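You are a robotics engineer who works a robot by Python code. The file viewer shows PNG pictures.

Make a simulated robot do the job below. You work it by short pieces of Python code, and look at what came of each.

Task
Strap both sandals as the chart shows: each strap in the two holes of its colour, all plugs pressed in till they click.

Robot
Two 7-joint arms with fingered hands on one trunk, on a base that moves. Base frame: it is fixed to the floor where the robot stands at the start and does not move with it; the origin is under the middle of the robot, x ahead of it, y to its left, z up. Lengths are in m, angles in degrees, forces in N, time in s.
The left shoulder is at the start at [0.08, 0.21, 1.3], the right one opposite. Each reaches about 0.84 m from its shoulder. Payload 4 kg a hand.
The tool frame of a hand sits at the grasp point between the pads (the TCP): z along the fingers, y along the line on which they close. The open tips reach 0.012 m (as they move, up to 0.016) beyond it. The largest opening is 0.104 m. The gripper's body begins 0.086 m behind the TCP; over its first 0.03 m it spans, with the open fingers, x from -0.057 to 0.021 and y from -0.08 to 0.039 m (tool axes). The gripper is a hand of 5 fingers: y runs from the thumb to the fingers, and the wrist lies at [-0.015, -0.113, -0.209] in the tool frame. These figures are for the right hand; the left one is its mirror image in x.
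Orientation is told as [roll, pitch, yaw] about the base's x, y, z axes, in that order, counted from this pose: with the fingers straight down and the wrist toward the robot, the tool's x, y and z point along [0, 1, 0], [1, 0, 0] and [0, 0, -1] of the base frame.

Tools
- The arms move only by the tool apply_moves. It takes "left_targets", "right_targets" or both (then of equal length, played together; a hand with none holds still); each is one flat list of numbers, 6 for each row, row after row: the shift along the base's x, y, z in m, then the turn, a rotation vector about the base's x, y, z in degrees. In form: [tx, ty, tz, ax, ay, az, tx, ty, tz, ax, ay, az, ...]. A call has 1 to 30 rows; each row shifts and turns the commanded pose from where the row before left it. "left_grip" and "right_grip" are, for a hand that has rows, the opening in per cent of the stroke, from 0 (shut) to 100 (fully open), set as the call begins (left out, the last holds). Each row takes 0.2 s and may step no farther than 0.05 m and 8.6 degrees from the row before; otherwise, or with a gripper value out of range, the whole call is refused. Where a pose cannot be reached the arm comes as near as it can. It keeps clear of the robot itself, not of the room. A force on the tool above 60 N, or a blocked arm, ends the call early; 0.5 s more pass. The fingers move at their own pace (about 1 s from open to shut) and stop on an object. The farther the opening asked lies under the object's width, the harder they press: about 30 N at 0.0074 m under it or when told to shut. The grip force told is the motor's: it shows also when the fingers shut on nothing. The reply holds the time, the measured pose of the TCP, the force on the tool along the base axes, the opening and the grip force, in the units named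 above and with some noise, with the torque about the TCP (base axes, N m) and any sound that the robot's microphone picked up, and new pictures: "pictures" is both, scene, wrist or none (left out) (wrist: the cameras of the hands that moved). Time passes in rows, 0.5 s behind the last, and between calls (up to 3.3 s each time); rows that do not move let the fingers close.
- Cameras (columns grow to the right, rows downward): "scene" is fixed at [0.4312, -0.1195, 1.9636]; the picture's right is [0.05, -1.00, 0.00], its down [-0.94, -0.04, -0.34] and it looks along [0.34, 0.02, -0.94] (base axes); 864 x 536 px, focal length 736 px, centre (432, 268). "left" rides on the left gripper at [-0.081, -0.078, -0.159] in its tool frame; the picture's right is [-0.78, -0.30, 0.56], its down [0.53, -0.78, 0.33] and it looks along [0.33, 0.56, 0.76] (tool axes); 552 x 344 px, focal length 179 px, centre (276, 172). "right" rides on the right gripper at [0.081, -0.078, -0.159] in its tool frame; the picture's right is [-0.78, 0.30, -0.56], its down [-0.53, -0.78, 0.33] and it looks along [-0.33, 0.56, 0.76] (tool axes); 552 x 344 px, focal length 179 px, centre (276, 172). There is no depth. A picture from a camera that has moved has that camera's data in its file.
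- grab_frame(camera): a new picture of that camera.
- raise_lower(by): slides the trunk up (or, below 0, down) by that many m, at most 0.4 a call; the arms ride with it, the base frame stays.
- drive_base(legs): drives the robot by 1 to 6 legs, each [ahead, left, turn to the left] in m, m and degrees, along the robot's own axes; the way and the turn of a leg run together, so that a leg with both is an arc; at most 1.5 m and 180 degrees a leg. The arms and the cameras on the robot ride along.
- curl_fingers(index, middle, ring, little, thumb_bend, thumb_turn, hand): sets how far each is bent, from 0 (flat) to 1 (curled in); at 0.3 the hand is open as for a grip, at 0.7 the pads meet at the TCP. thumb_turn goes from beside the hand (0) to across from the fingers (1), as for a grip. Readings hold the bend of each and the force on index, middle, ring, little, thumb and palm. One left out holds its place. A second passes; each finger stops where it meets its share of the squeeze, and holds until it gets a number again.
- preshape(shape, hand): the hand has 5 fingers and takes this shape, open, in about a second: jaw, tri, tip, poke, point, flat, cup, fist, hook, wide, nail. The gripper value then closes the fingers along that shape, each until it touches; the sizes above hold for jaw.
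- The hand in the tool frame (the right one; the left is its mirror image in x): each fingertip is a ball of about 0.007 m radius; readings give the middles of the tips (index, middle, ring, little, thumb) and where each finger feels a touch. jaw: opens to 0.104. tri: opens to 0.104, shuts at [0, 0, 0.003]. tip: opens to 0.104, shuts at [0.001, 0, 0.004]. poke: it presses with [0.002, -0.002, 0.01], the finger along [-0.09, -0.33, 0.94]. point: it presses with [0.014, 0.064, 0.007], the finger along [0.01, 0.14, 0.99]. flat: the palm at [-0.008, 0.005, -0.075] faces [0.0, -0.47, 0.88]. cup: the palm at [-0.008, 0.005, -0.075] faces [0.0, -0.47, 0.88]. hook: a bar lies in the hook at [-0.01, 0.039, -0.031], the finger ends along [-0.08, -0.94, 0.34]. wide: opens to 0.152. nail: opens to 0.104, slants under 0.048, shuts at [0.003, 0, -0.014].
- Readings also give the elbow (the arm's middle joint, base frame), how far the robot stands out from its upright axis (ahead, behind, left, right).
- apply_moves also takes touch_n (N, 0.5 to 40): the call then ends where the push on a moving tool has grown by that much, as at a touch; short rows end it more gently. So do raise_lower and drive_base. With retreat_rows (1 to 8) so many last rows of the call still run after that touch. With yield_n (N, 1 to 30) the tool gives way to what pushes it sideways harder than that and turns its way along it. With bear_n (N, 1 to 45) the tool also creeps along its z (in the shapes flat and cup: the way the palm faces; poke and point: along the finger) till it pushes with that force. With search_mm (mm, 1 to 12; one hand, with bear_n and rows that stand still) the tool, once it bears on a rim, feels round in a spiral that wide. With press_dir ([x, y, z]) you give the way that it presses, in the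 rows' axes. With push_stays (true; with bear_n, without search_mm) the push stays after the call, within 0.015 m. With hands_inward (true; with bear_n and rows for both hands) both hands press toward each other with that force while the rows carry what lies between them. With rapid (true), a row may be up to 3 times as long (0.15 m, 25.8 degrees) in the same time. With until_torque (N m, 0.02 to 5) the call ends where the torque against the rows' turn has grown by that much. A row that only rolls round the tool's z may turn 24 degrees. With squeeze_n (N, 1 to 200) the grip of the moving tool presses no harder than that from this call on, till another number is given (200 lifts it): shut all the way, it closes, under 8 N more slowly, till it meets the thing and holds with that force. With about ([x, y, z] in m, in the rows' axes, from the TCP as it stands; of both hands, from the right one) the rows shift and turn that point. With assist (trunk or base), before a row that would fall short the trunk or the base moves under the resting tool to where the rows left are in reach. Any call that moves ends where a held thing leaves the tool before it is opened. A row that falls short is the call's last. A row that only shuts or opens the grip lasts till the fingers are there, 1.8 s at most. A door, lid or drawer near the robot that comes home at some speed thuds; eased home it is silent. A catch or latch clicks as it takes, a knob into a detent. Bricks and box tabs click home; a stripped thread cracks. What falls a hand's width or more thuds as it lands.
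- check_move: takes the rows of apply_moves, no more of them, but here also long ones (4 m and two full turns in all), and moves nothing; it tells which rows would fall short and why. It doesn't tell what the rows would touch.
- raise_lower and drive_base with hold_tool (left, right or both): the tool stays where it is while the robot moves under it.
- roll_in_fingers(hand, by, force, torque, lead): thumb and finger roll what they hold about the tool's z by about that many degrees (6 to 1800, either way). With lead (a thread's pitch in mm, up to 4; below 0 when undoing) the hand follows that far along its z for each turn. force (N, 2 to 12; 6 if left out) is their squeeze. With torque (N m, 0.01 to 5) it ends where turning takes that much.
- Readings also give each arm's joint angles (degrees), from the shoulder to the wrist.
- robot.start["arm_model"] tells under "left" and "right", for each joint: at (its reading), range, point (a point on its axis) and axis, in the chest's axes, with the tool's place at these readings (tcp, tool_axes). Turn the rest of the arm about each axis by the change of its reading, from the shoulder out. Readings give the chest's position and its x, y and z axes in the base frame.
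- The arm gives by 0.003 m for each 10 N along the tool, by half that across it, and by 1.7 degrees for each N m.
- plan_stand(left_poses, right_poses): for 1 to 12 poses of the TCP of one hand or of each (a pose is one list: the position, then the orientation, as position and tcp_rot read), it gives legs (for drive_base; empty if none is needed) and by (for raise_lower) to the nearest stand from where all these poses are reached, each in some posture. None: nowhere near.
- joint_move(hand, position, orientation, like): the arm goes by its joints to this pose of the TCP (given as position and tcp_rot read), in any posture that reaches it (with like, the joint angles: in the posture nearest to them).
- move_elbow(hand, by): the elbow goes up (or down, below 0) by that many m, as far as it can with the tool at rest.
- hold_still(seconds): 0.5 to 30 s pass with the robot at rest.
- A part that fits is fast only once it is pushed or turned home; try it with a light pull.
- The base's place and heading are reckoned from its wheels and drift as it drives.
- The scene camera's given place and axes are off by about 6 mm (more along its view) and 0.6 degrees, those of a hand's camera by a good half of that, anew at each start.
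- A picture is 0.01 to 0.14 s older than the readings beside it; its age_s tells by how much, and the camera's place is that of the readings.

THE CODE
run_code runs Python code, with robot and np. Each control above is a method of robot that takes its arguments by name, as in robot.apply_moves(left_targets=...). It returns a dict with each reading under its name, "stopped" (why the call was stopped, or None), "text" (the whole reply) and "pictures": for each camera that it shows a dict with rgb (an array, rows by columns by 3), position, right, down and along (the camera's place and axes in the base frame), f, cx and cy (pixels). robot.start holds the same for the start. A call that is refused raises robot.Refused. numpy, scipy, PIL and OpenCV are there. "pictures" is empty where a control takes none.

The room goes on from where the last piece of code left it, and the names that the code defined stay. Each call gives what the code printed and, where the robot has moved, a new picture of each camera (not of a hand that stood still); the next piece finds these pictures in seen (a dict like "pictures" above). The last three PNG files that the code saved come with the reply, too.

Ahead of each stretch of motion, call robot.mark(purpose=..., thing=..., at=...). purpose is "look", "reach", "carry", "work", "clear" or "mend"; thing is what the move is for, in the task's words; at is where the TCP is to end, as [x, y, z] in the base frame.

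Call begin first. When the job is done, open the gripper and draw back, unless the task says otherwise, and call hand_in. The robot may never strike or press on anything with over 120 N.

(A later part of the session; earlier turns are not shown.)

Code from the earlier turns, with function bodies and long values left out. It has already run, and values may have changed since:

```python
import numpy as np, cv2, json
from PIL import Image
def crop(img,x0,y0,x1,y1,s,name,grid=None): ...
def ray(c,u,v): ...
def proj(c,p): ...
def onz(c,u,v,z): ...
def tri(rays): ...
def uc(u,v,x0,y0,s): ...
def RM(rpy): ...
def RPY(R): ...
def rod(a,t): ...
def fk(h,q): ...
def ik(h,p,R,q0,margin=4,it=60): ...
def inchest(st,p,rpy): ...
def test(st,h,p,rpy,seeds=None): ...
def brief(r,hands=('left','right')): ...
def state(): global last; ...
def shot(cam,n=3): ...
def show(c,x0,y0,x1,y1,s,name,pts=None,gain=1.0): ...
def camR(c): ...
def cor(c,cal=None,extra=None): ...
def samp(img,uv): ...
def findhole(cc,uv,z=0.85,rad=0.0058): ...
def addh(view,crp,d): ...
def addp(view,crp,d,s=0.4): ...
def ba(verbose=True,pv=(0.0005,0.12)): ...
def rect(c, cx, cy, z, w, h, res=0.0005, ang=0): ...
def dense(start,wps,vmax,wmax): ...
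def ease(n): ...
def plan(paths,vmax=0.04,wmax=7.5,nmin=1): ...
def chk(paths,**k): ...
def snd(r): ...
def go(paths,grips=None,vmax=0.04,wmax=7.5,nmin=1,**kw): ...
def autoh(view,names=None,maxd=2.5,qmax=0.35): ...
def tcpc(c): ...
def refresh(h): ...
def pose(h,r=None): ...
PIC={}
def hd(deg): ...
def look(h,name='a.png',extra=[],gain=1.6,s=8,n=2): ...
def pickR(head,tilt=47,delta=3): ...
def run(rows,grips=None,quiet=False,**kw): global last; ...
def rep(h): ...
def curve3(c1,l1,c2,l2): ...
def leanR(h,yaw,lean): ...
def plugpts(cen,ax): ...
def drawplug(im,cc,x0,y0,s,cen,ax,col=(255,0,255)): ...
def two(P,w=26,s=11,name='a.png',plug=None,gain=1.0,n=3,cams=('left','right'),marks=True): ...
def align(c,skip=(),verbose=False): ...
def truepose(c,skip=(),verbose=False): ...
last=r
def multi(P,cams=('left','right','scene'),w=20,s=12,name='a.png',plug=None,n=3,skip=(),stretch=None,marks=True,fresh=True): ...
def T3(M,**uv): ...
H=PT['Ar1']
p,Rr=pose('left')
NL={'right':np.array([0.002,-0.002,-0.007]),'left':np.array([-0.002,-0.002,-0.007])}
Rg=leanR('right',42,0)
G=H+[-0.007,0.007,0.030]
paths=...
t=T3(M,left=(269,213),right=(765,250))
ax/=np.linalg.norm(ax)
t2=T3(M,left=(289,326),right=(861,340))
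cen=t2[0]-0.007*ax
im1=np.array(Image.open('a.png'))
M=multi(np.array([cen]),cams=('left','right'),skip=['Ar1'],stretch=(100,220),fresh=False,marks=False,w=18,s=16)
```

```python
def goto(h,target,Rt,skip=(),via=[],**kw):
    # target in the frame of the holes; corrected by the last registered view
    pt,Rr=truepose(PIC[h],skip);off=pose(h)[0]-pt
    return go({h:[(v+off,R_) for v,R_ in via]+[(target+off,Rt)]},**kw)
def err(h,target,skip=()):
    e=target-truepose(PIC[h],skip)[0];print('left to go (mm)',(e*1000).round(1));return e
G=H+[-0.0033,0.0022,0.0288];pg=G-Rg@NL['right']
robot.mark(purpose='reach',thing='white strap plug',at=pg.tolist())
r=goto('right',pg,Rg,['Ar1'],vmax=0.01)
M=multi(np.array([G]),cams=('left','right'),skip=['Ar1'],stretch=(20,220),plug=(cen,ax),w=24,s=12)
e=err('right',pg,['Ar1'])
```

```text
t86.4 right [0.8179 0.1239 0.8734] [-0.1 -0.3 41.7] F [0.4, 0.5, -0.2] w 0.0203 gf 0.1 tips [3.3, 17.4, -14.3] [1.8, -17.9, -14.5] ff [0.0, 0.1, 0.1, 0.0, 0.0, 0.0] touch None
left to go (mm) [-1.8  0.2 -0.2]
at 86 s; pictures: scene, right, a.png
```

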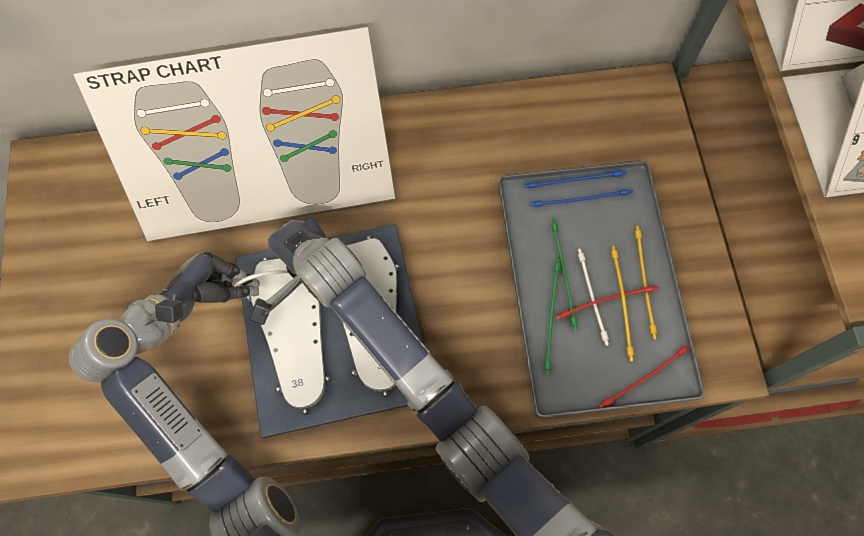

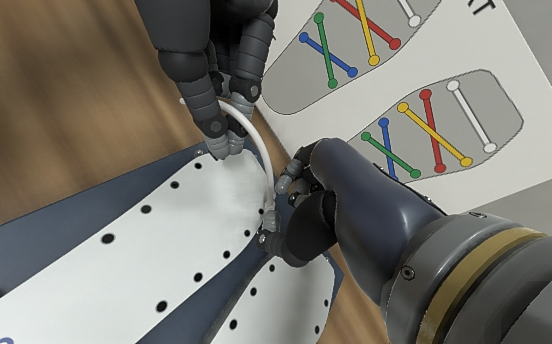

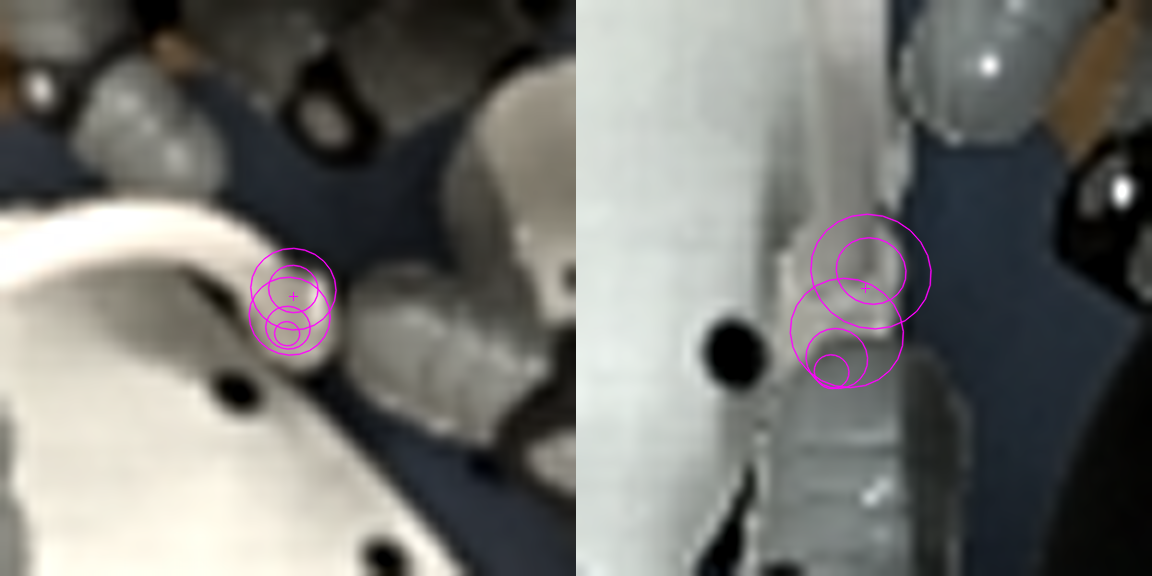

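```python
M=multi(np.array([G]),cams=('left','right'),skip=['Ar1'],stretch=(110,225),w=15,s=19,marks=False,n=4)
```

```text
at 86 s; pictures: a.png
```

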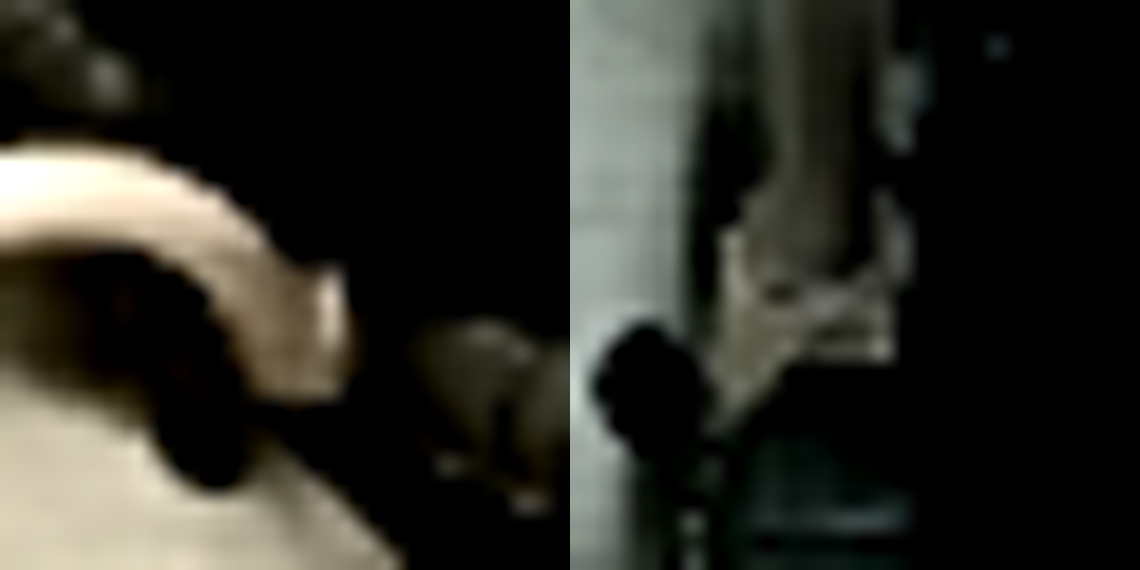

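```python
t=T3(M,left=(288,322),right=(820,236));print(t,t[0]-H)
pt,Rt=truepose(PIC['right'],['Ar1']);print('top in tool',((t[0]-pt)@Rt*1000).round(1))
for d in(-0.003,0,0.003):
    o,dd=ray(M['right'],*uc(820-570,236,*M['right']['crop']));q=o+dd*((t[0]-o)@dd+d);print(((q-pt)@Rt*1000).round(1),(proj(M['left'],q)-M['left']['crop'][:2])*19)
```

```text
(array([0.8076, 0.1265, 0.8853]), [0.0004, 0.0004]) [-0.0085  0.0056  0.0342]
top in tool [  9.2  -4.7 -12.3]
[ 10.2  -5.8 -14.9] [304.0739 314.2607]
[  9.   -4.6 -12.5] [289.3941 312.8192]
[  7.8  -3.3 -10. ] [275.0544 311.4112]
at 86 s; pictures: none, as the robot has not moved
```

```python
G=H+[-0.0066,0.0040,0.0302];pg=G-Rg@NL['right']
r=goto('right',pg,Rg,['Ar1'],vmax=0.004)
e=err('right',pg,['Ar1'])
r=run({'right':[np.r_[e*(np.linalg.norm(e)>0.0008),0,0,0],[0]*6]},{'right':0},squeeze_n=4)
M=multi(np.array([G]),cams=('left','right'),skip=['Ar1'],stretch=(10,230),w=24,s=12)
```

```text
t87.1 right [0.8108 0.1259 0.8746] [-0.2 -0.1 42.3] F [0.8, -0.5, 0.0] w 0.0203 gf 0.0 tips [3.3, 17.4, -14.3] [1.8, -17.9, -14.5] ff [0.1, 0.0, 0.0, 0.0, 0.0, 0.1] touch None
left to go (mm) [0.4 0.4 0.5]
t88.8 right [0.8108 0.1261 0.8747] [-0.2 -0.1 42.3] F [-0.15, -0.21, 0.18] w 0.0017 gf 3.7 tips [4.9, 7.2, -12.5] [3.0, -11.8, -14.6] ff [4.0, 0.0, 0.1, 0.1, 4.0, 0.0] touch [[4.7, 2.0, -6.4], None, None, None, [4.8, -6.9, -7.6]]
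at 89 s; pictures: scene, right, a.png
```

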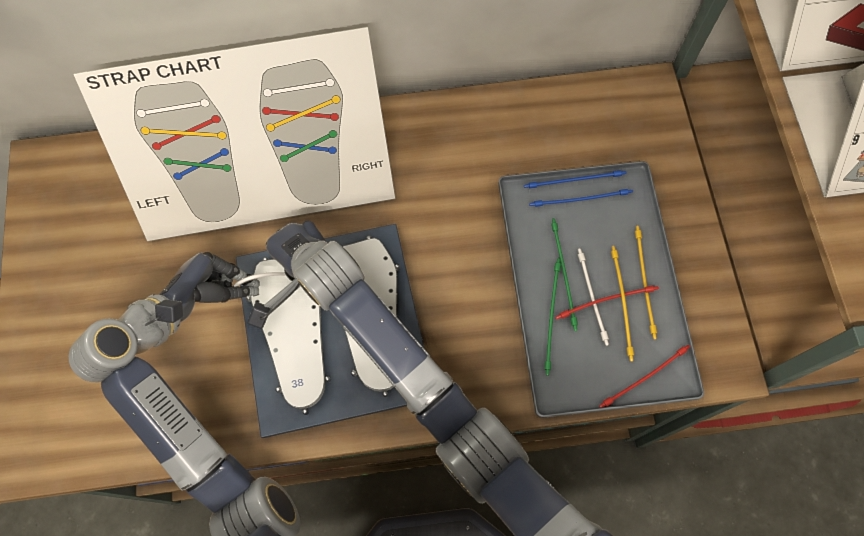

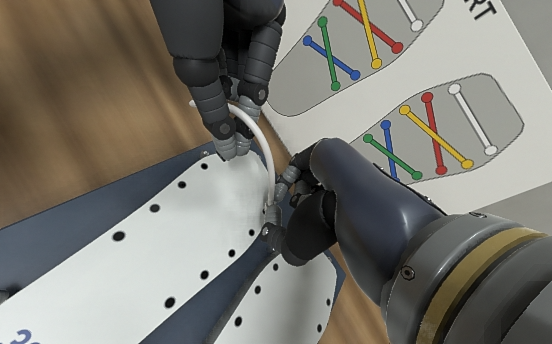

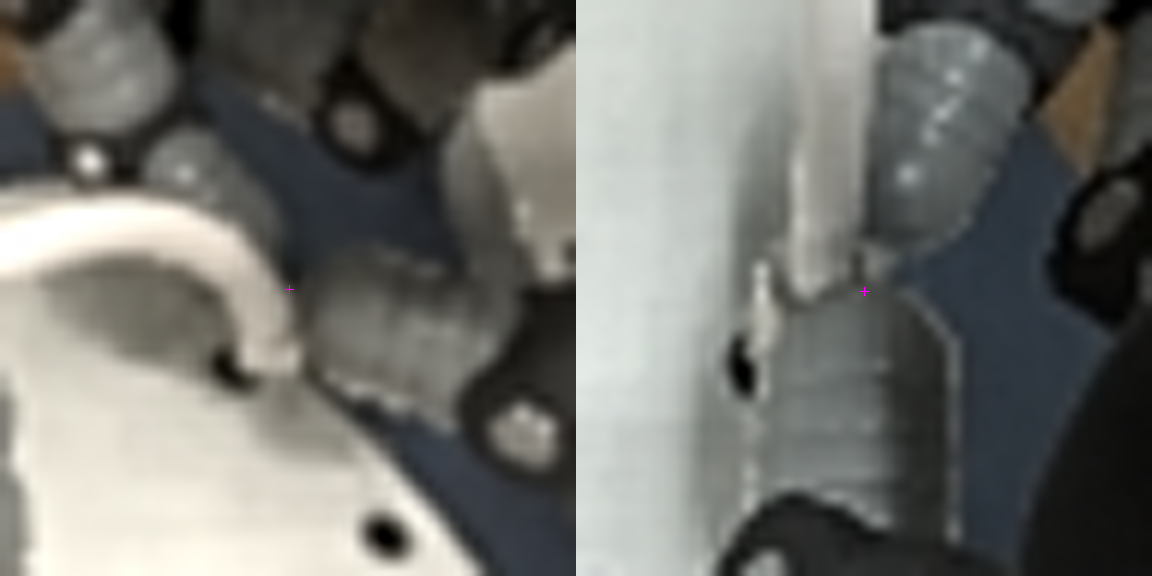

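```python
pt,Rt=truepose(PIC['right'],['Ar1'])
cp=np.array([pt+Rt@np.array(t) for t in last['right_touch'] if t is not None]);print(cp-H)
M=multi(np.array([H+[-0.004,0.004,0.015],H,cp[0],cp[1]]),cams=('left','right'),skip=['Ar1'],stretch=(60,240),w=15,s=19,n=6)
```

```text
[[-0.0059  0.0086  0.0293]
 [-0.0125  0.0027  0.0304]]
at 89 s; pictures: a.png
```

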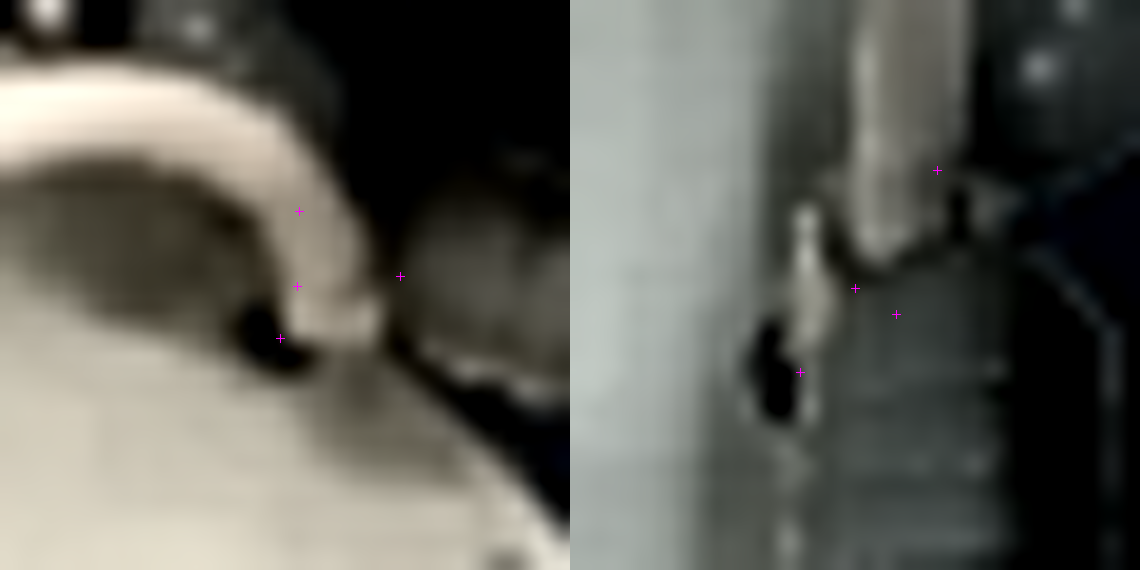

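```python
def touches(h,n=4):
    global last
    A=[];B=[]
    for i in range(n):
        last=robot.hold_still(seconds=0.5);t=last.get(h+'_touch')
        if t and t[0] is not None and t[4] is not None:A.append([t[0],t[4]])
        B.append([last[h+'_fingertips'][0],last[h+'_fingertips'][4]])
    return (np.mean(A,0) if A else None),np.mean(B,0)
tc,tp=touches('right',5);print(tc*1000,tp*1000,last['right_gripper_width'])
t=T3(M,left=(335,285),right=(895,230));print(t,t[0]-H,((t[0]-pt)@Rt*1000).round(1))
M=multi(np.array([H+[-0.004,0.004,0.015]]),cams=('left','right'),skip=['Ar1'],stretch=(20,200),w=15,s=19,n=8,marks=False)
```

```text
[[ 4.8   2.06 -6.94]
 [ 5.24 -7.24 -7.1 ]] [[  4.9   7.2 -12.5]
 [  1.7 -11.8 -14.9]] 0.002
(array([0.805 , 0.1277, 0.8801]), [0.0011, 0.0011]) [-0.0111  0.0068  0.0291] [ 6.9 -3.  -6.3]
at 91 s; pictures: scene, a.png
```

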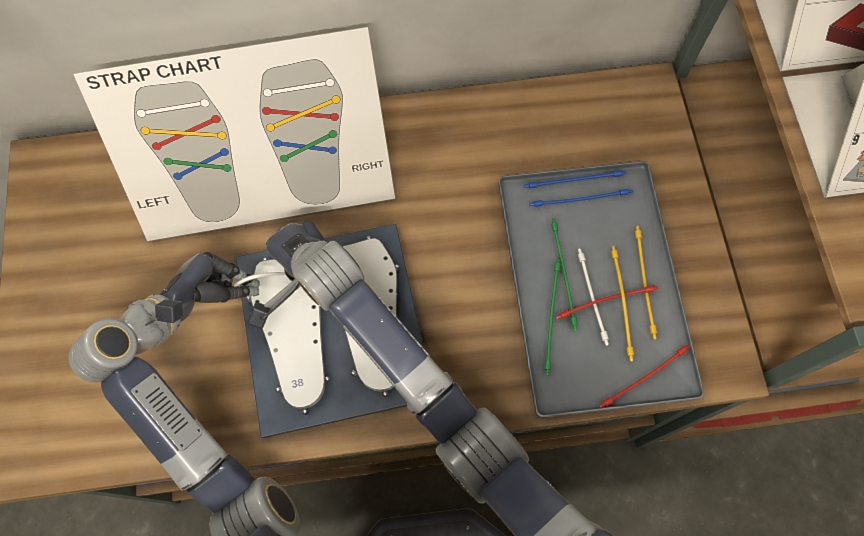

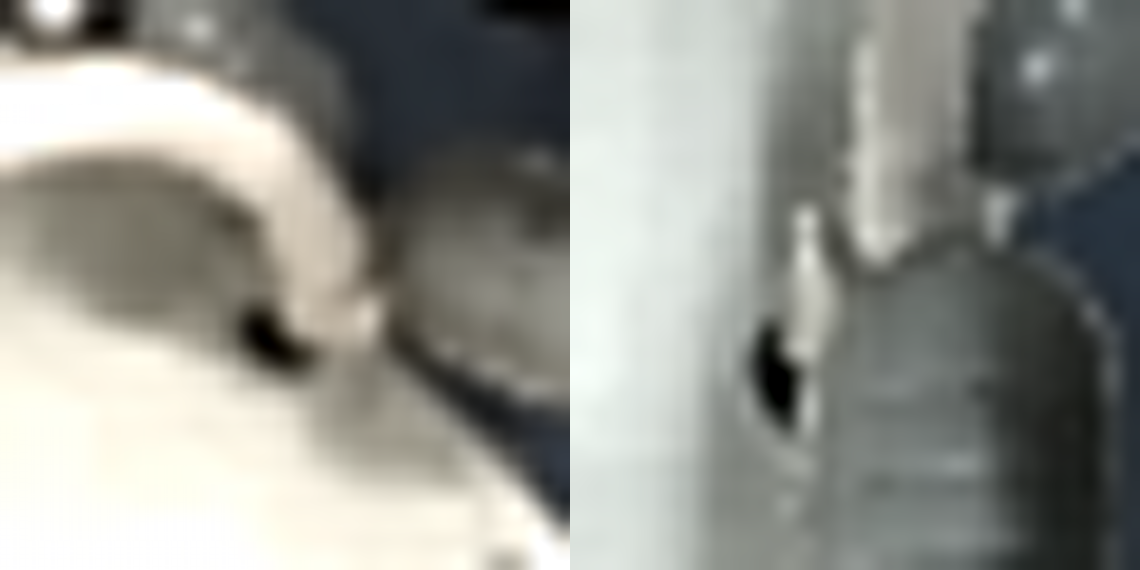

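```python
pt,Rt=truepose(PIC['right'],['Ar1'])
Cn=pt+Rt@tc.mean(0)
for h,uv in(('left',(330,287)),('right',(885,300))):
    o,d=ray(M[h],*uc(uv[0]-M[h]['off'],uv[1],*M[h]['crop']));b=(Cn-o)@d;q=o+d*(b+np.sqrt(0.013**2-np.sum((o+b*d-Cn)**2)))
    ax=(q-Cn)/0.013;print(h,ax,ax@Rt)
t=T3(M,left=(330,287),right=(885,300));print(t,(t[0]-Cn)*1000)
```

```text
left [ 0.2805 -0.2468 -0.9276] [-0.3678  0.0396  0.9291]
right [ 0.3785 -0.2238 -0.8982] [-0.4169  0.1275  0.9   ]
(array([0.81  , 0.1239, 0.8705]), [0.0006, 0.0006]) [  3.3684  -2.7142 -10.4333]
at 91 s; pictures: none, as the robot has not moved
```

```python
ct=tc.mean(0);at=np.array([-0.38,0.05,0.923]);at/=np.linalg.norm(at)
def upright(Rt,at):
    a=Rt@at;v=np.cross(a,[0,0,-1.]);return rod(v/np.linalg.norm(v),np.arcsin(np.linalg.norm(v)))@Rt
Ru=upright(Rt,at);print(RPY(Ru))
pg=H+[0,0,0.027]-Ru@ct
robot.mark(purpose='carry',thing='white strap plug',at=pg.tolist())
r=goto('right',pg,Ru,['Ar1'],vmax=0.004,wmax=4)
e=err('right',pg,['Ar1'])
M=multi(np.array([H+[0,0,0.014],H]),cams=('left','right'),skip=['Ar1'],stretch=(20,220),w=15,s=19,n=5,plug=(H-e+[0,0,0.021],np.array([0,0,-1.])))
im1=np.array(Image.open('a.png'));M=multi(np.array([H+[0,0,0.014]]),cams=('left','right'),skip=['Ar1'],stretch=(20,220),w=15,s=19,fresh=False,marks=False)
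Image.fromarray(np.vstack([im1[60:500],np.array(Image.open('a.png'))[60:500]])).save('a.png')
```

```text
[22.377   2.8677 42.9566]
t93.2 right [0.8176 0.1234 0.87  ] [22.5  2.9 43. ] F [-0.7, 0.1, 0.2] w 0.002 gf 4.2 tips [4.9, 7.2, -12.5] [3.0, -12.0, -14.6] ff [3.8, 0.1, 0.0, 0.1, 3.8, 0.1] touch [[6.2, 2.6, -5.6], None, None, None, [5.8, -7.1, -6.6]]
left to go (mm) [ 0.3 -0.6 -0.1]
at 94 s; pictures: scene, right, a.png
```

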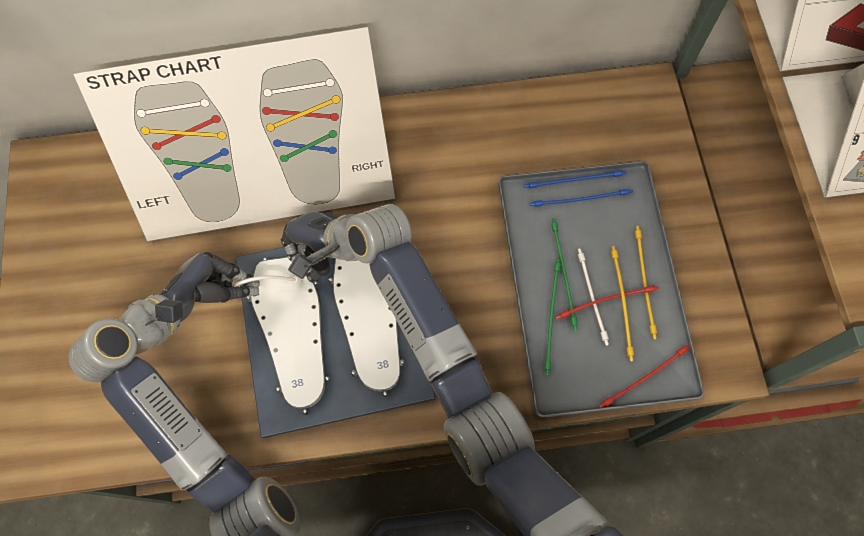

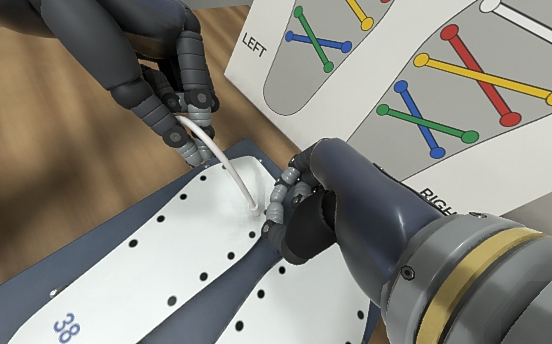

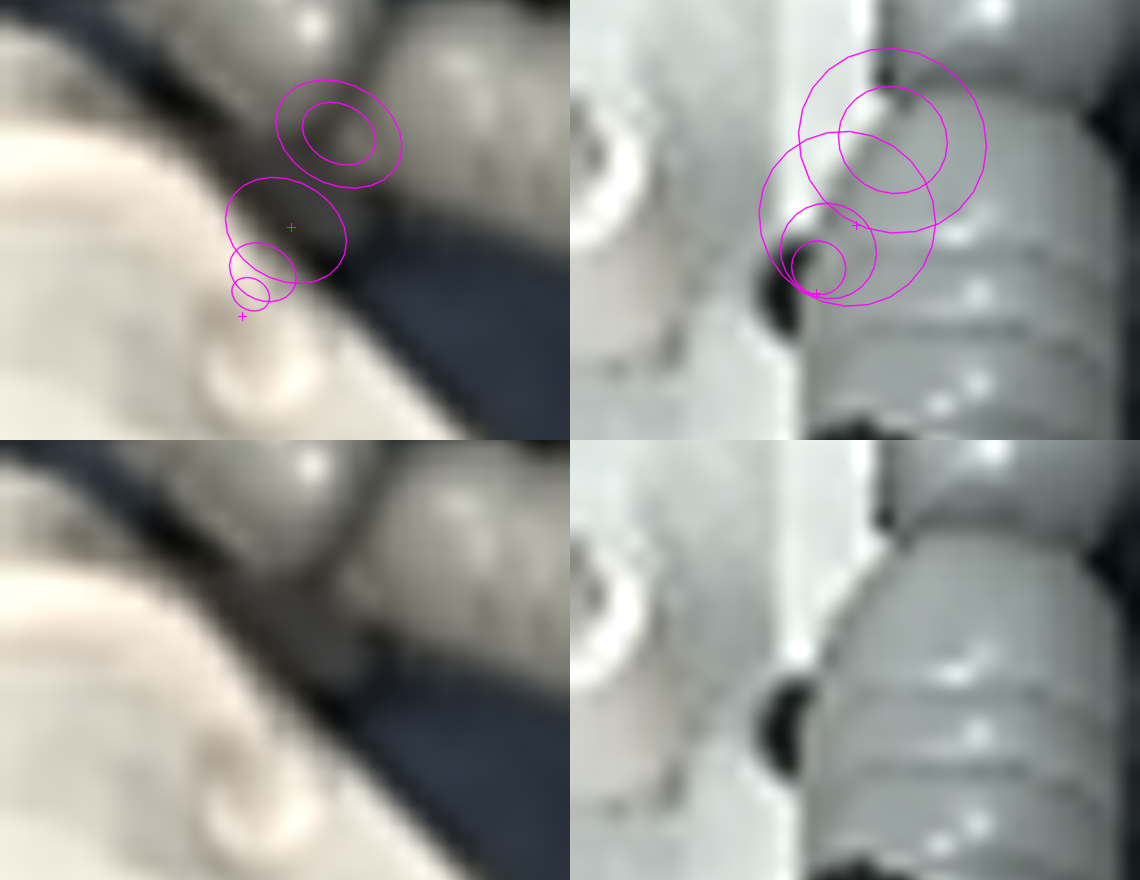

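```python
Rg=leanR('right',42,-10)
G=H+[-0.005,0.003,0.026]
robot.mark(purpose='mend',thing='white strap plug',at=G.tolist())
p,Rr=pose('right')
r=go({'right':[(p+[0.004,-0.004,0.02],leanR('right',42,12)),(G+[0,0,0.05],Rg)]},{'right':45},vmax=0.015,wmax=7)
r=robot.preshape(shape='tri',hand='right');last=r;print(r['right_fingertips'])
r=run({'right':[[0,0,-0.005,0,0,0]]*3},{'right':20});print(np.array(last['right_fingertips'])*1000,last['right_bend'])
M=multi(np.array([G]),skip=['Ar1'],stretch=(20,240),w=24,s=10,marks=False)
```

```text
t96.1 right [0.8122 0.1213 0.9271] [-9.8 -0.  42. ] F [0.0, 0.7, -0.1] w 0.0475 gf 0.0 tips [0.8, 30.0, -14.1] [1.2, -31.0, -13.9] ff [0.0, 0.0, 0.0, 0.0, 0.1, 0.0] touch None
[[0.0089, 0.0541, 0.0037], [-0.0089, 0.0544, 0.0031], [-0.0249, -0.007, -0.0553], [-0.0358, -0.0079, -0.0622], [0.0004, -0.0593, 0.0012]]
t98.4 right [0.8118 0.1223 0.9117] [-9.8 -0.  42. ] F [0.7, 0.1, 0.6] w 0.0369 gf 0.0 tips [8.5, 24.6, 4.2] [0.4, -24.9, 2.3] ff [0.0, 0.0, 0.1, 0.0, 0.1, 0.0] touch None
[[  8.5  24.6   4.2]
 [ -9.   24.7   3.9]
 [-24.9  -7.  -55.3]
 [-35.8  -7.9 -62.2]
 [  0.4 -24.9   2.3]] [0.56, 0.56, 0.95, 0.96, 0.51, 1.0]
at 99 s; pictures: scene, right, a.png
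```

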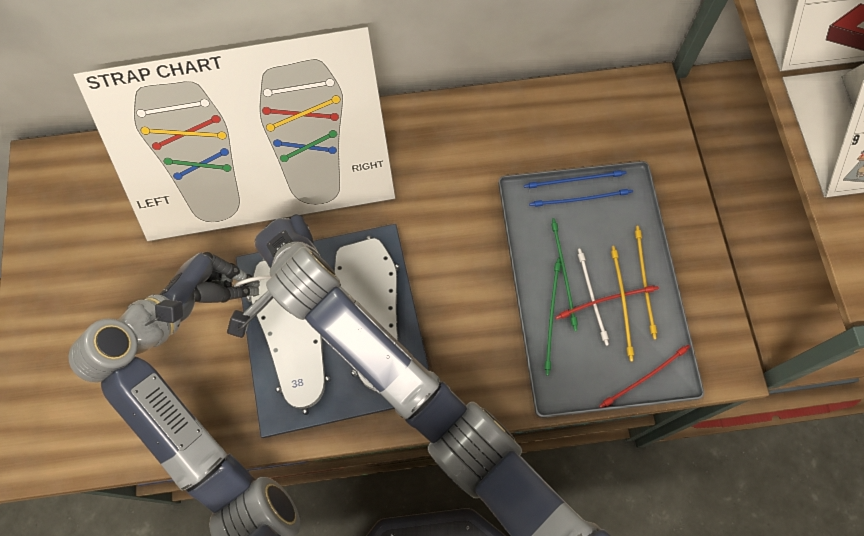

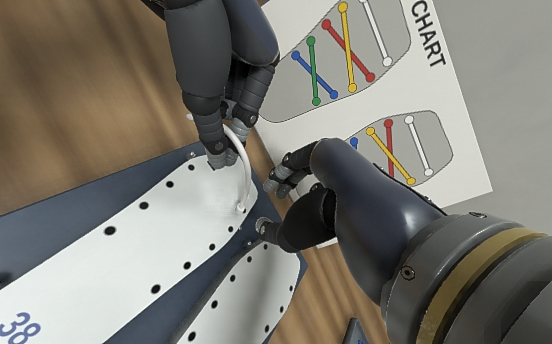

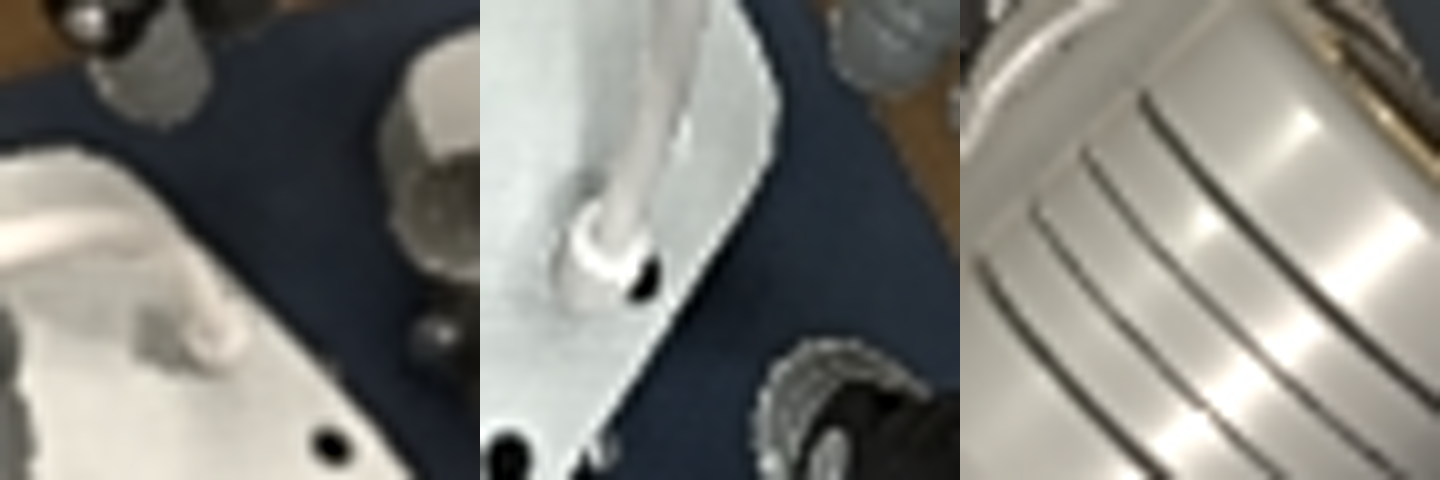

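```python
t=T3(M,left=(213,322),right=(614,238));print(t,t[0]-H)
M=multi(np.array([t[0]]),cams=('left','right'),skip=['Ar1'],stretch=(120,250),w=14,s=20,marks=True,n=6)
```

```text
(array([0.8027, 0.1288, 0.8697]), [0.0003, 0.0003]) [-0.0134  0.0079  0.0186]
at 99 s; pictures: a.png
```

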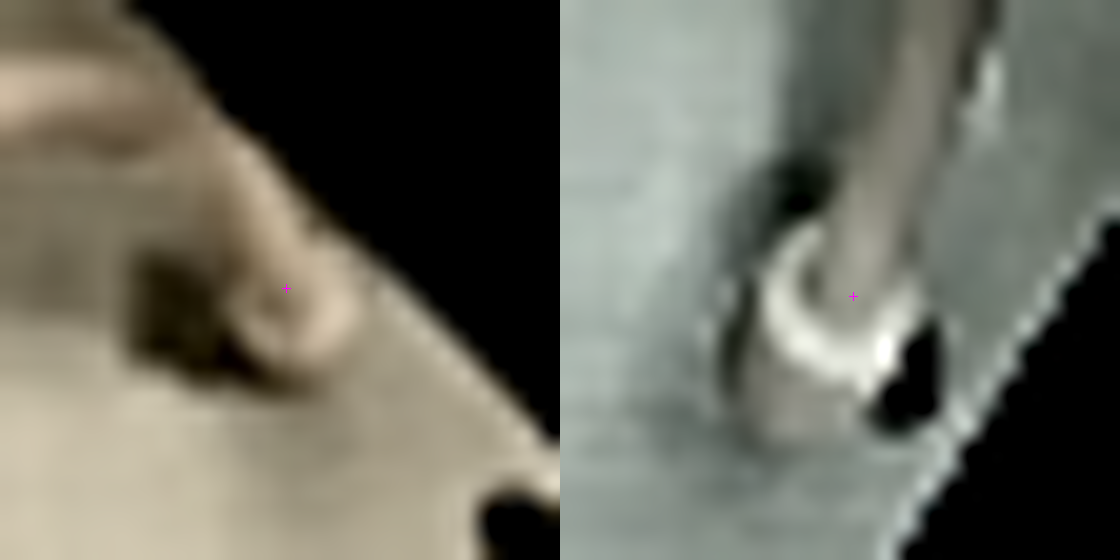

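```python
t=T3(M,left=(293,303),right=(845,295));print(t,t[0]-H)
t2=T3(M,left=(293,322),right=(812,365));print(t2,t2[0]-H)
ax=t2[0]-t[0];print(np.linalg.norm(ax));ax/=np.linalg.norm(ax);print(ax,t[0]+0.024*ax-H)
```

```text
(array([0.8006, 0.1293, 0.8717]), [0.0003, 0.0003]) [-0.0155  0.0085  0.0206]
(array([0.8051, 0.1246, 0.8596]), [0.0002, 0.0002]) [-0.011   0.0038  0.0086]
0.01368862341148597
[ 0.3311 -0.343  -0.879 ] [-0.0076  0.0002 -0.0005]
at 99 s; pictures: none, as the robot has not moved
```

```python
TG=np.array([0,0.0015,0.0035])
Rg=leanR('right',44,-16)
G=t[0]+0.0045*ax;pg=G-Rg@TG
robot.mark(purpose='reach',thing='white strap plug',at=pg.tolist())
r=goto('right',pg,Rg,['Ar1'],via=[(pg-0.018*Rg[:,2],Rg)],vmax=0.01)
e=err('right',pg,['Ar1'])
r=run({'right':[np.r_[e*(np.linalg.norm(e)>0.001),0,0,0],[0]*6]},{'right':0},squeeze_n=5)
print(np.array(last['right_fingertips'])[:2]*1000)
M=multi(np.array([G]),cams=('left','right'),skip=['Ar1'],stretch=(10,230),w=24,s=12,n=2)
```

```text
t100.3 right [0.8021 0.1281 0.8706] [-16.3   0.2  44.2] F [0.5, 0.9, -0.5] w 0.0202 gf 0.1 tips [9.1, 17.8, 4.0] [0.5, -17.5, 2.9] ff [0.1, 0.1, 0.1, 0.0, 0.0, 0.1] touch None
left to go (mm) [-1.   0.4  0.3]
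t101.2 right [0.8    0.1278 0.8726] [-16.4   0.1  44.3] F [-1.1, -0.2, 1.5] w 0.0 gf 3.6 tips [9.0, 8.3, 3.9] [0.0, -9.2, 4.0] ff [1.0, 1.9, 0.0, 0.0, 2.7, 0.1] touch [[4.3, 5.8, 2.1], [-3.6, 4.1, 6.1], None, None, [1.2, -2.8, 4.8]]
[[ 9.   8.3  3.9]
 [-8.5  8.1  4.7]]
at 102 s; pictures: scene, right, a.png
```

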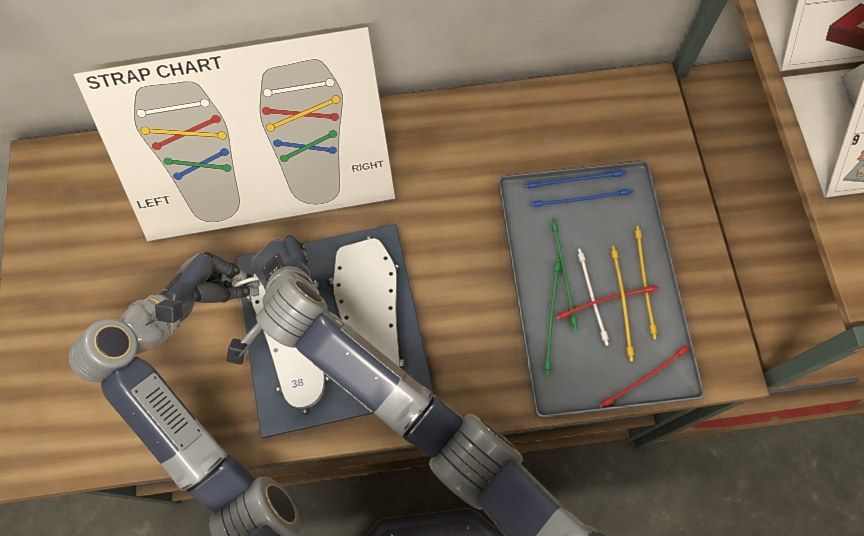

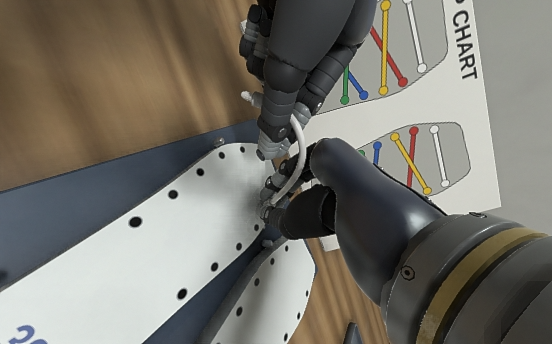

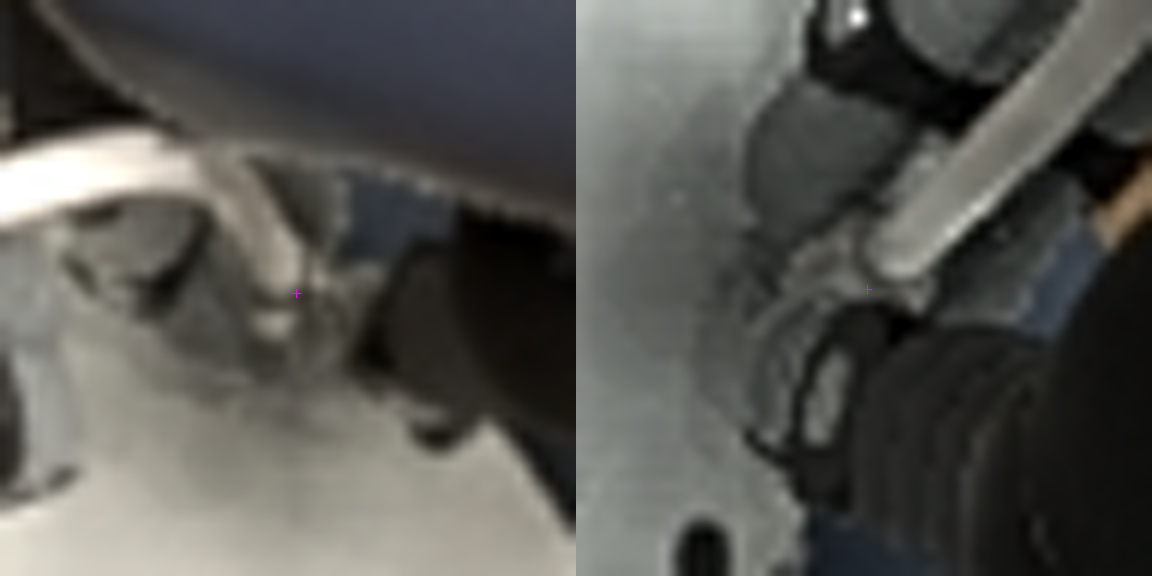

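```python
def grip3(h,n=3,pr=True):
    global last
    A=[];B=[]
    for i in range(n):
        if i: last=robot.hold_still(seconds=0.5)
        t=last.get(h+'_touch')
        if t and all(t[k] is not None for k in(0,1,4)):A.append([t[0],t[1],t[4]])
        B.append([last[h+'_fingertips'][k] for k in(0,1,4)])
    A=np.mean(A,0) if A else None;B=np.mean(B,0)
    if pr:print('contacts',None if A is None else (A*1000).round(1).tolist(),'tips',(B*1000).round(1).tolist(),last[h+'_finger forces'])
    return A,B
Ru=leanR('right',42,0)
pg=H+[0,0,0.027]-Ru@np.array([0.0003,0.002,0.004])
p,Rr=truepose(PIC['right'],['Ar1'])
robot.mark(purpose='carry',thing='white strap plug',at=pg.tolist())
r=goto('right',pg,Ru,['Ar1'],via=[(p+[0.001,0,0.007],leanR('right',44,-13))],vmax=0.005,wmax=4,squeeze_n=7)
A_,B_=grip3('right',3)
M=multi(np.array([H+[0,0,0.016],H]),cams=('left','right'),skip=['Ar1'],stretch=(10,200),w=18,s=16,n=3)
e=err('right',pg,['Ar1'])
```

```text
t103.2 right [0.8143 0.12   0.8837] [-0.1  0.1 42. ] F [-0.5, 0.7, -0.5] w 0.0005 gf 4.7 tips [9.6, 8.6, 4.0] [0.3, -7.0, 2.7] ff [3.5, 4.0, 0.1, 0.1, 5.0, 0.1] touch [[5.0, 5.3, 3.0], [-3.7, 5.2, 5.1], None, None, [0.6, -2.2, 4.3]]
contacts [[4.9, 5.9, 2.9], [-3.7, 6.0, 4.7], [0.5, -1.9, 3.4]] tips [[9.6, 8.6, 4.0], [-8.6, 7.4, 4.5], [0.3, -7.0, 2.7]] [3.9, 3.5, 0.1, 0.0, 4.6, 0.1]
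left to go (mm) [-0.3 -0.8 -0.3]
at 109 s; pictures: scene, right, a.png
```

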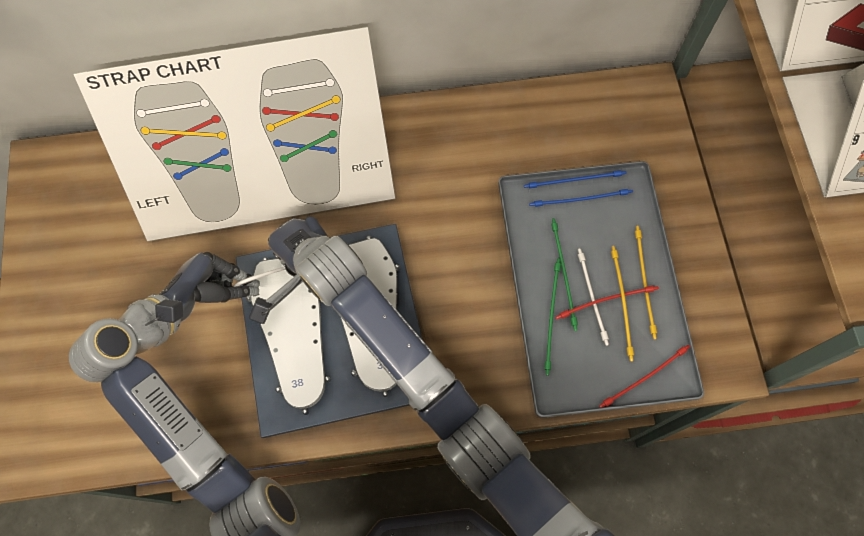

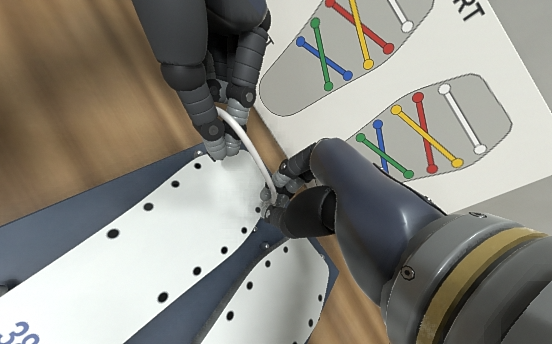

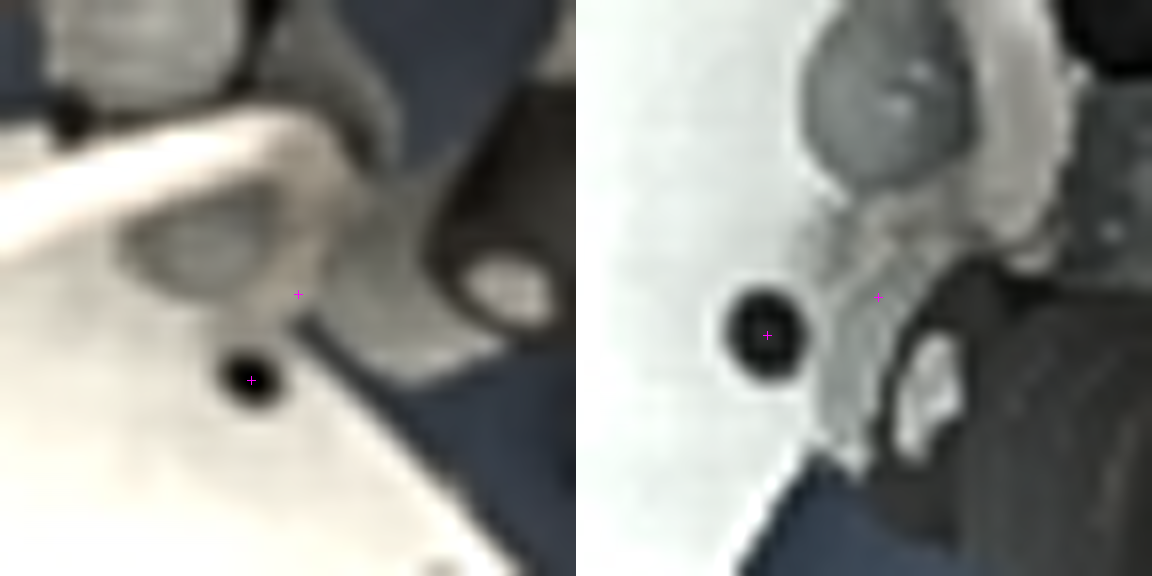

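```python
def circ3(A):
    a,b,c=A;n=np.cross(b-a,c-a);n/=np.linalg.norm(n);n*=np.sign(n[2])
    M_=np.array([b-a,c-a,n]);v=np.array([(b@b-a@a)/2,(c@c-a@a)/2,n@a]);return np.linalg.solve(M_,v),n
ct,at=circ3(A_);print(ct*1000,at)
pt,Rt=truepose(PIC['right'],['Ar1'])
def both(P,plug,cams=('left','right'),skip=(),stretch=(60,200),w=15,s=19,n=5,fresh=True):
    M=multi(P,cams=cams,skip=skip,stretch=stretch,w=w,s=s,n=n,plug=plug,fresh=fresh,marks=False);im1=np.array(Image.open('a.png'))
    M=multi(P,cams=cams,skip=skip,stretch=stretch,w=w,s=s,fresh=False,marks=False)
    Image.fromarray(np.vstack([np.array(Image.open('a.png')),im1])).save('a.png');return M
cen=pt+Rt@(ct+0.002*at);print('tip',cen+0.017*Rt@at-H)
M=both(np.array([H+[0,0,0.02]]),(cen,Rt@at),skip=['Ar1'],w=13,s=18)
```

```text
[0.553  3.2992 3.6913] [ 0.2063 -0.0496  0.9772]
tip [-0.0023  0.004   0.009 ]
at 117 s; pictures: a.png
```

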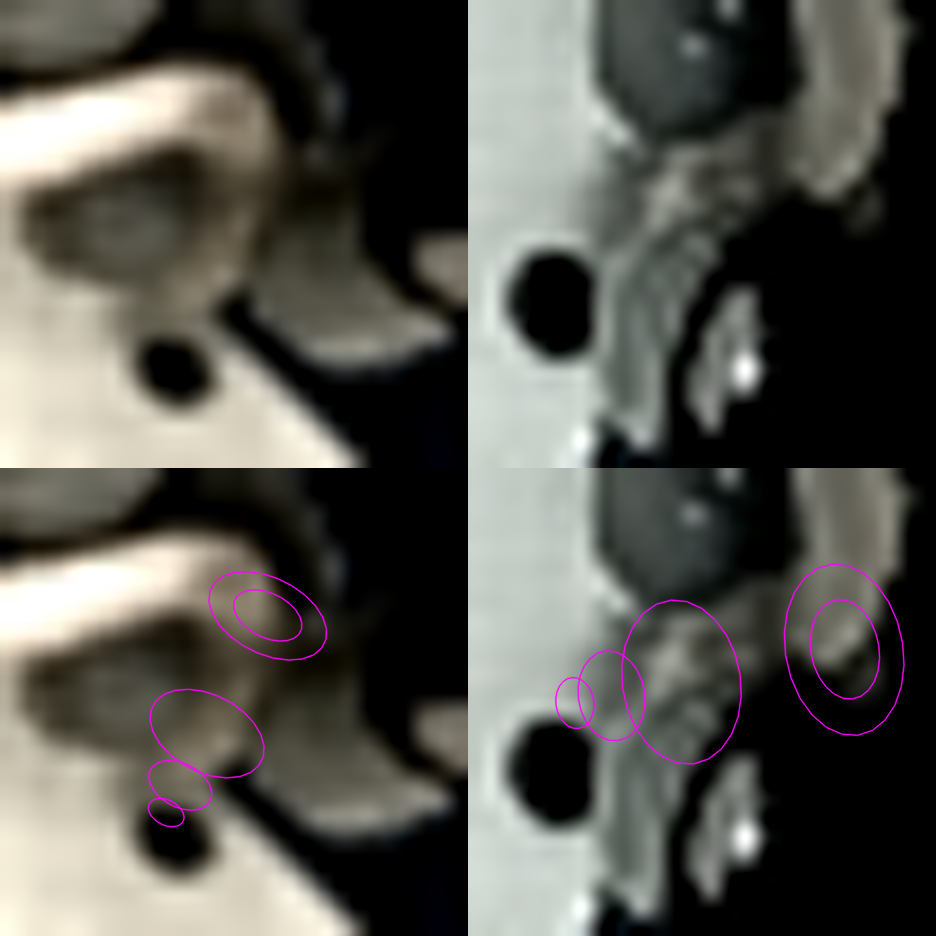

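```python
at=np.array([-0.09,-0.11,0.99]);at/=np.linalg.norm(at)
cen=pt+Rt@(ct+0.001*at);print('tip',cen+0.017*Rt@at-H)
M=both(np.array([H+[0,0,0.02]]),(cen,Rt@at),skip=['Ar1'],w=13,s=18,fresh=False,stretch=(70,190))
```

```text
tip [ 0.0007 -0.0008  0.0098]
at 117 s; pictures: a.png
```

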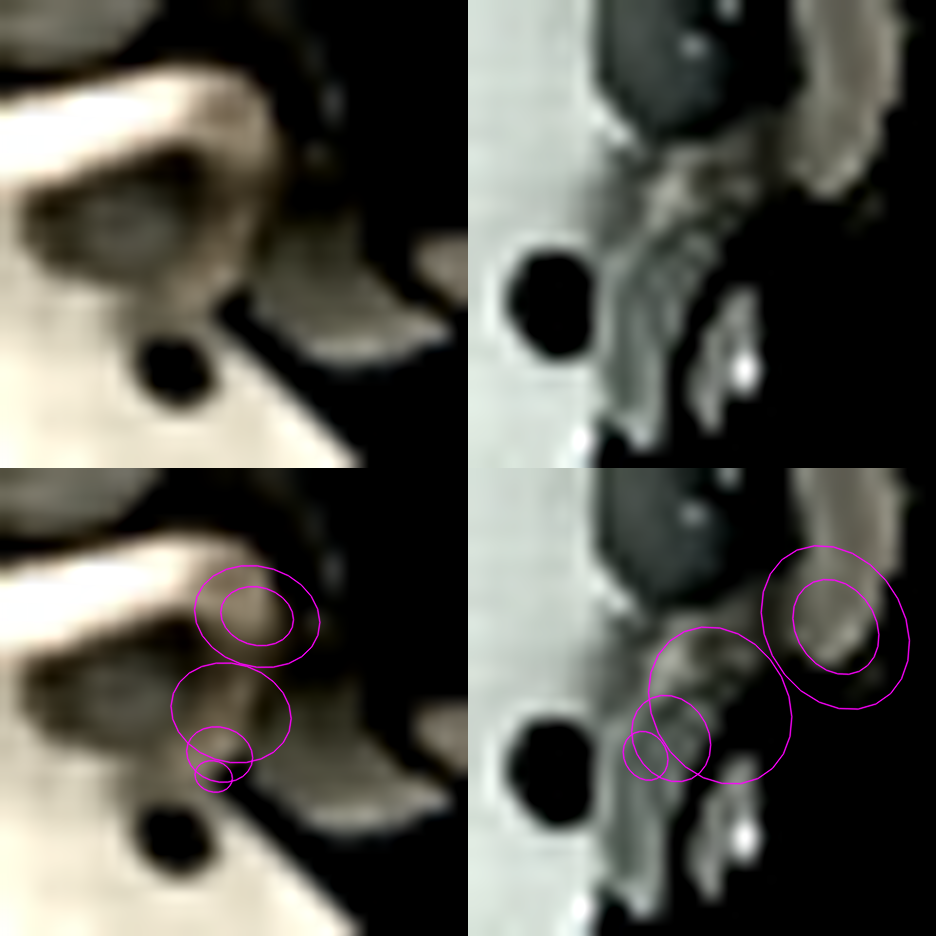

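```python
z0=pose('right')[0][2]
robot.mark(purpose='work',thing='white strap plug',at=(pose('right')[0]+[0,0,-0.02]).tolist())
r=run({'right':[[0.0002,-0.0006,-0.003,0,0,0],[0,0,-0.003,0,0,0]]+[[0,0,-0.0015,0,0,0]]*9},touch_n=3)
print('sank',z0-pose('right')[0][2]);grip3('right',1)
```

```text
t119.9 right [0.8143 0.1206 0.8717] [-0.1  0.1 41.9] F [-1.7, 0.6, 1.4] w 0.0005 gf 6.7 tips [8.4, 9.2, 4.5] [0.3, -7.0, 2.7] ff [6.7, 5.9, 0.1, 0.1, 6.3, 0.0] touch [[5.2, 6.9, 3.0], [-5.3, 4.9, 5.6], None, None, [-0.5, -1.6, 3.5]]
   >> stopped in row 7 (right hand): the force on the tool changed by as much as was asked; the commanded pose now l {}
sank 0.010849769340381177
contacts [[5.2, 6.9, 3.0], [-5.3, 4.9, 5.6], [-0.5, -1.6, 3.5]] tips [[8.4, 9.2, 4.5], [-8.6, 7.4, 4.5], [0.3, -7.0, 2.7]] [6.7, 5.9, 0.1, 0.1, 6.3, 0.0]
at 120 s; pictures: scene, right
```

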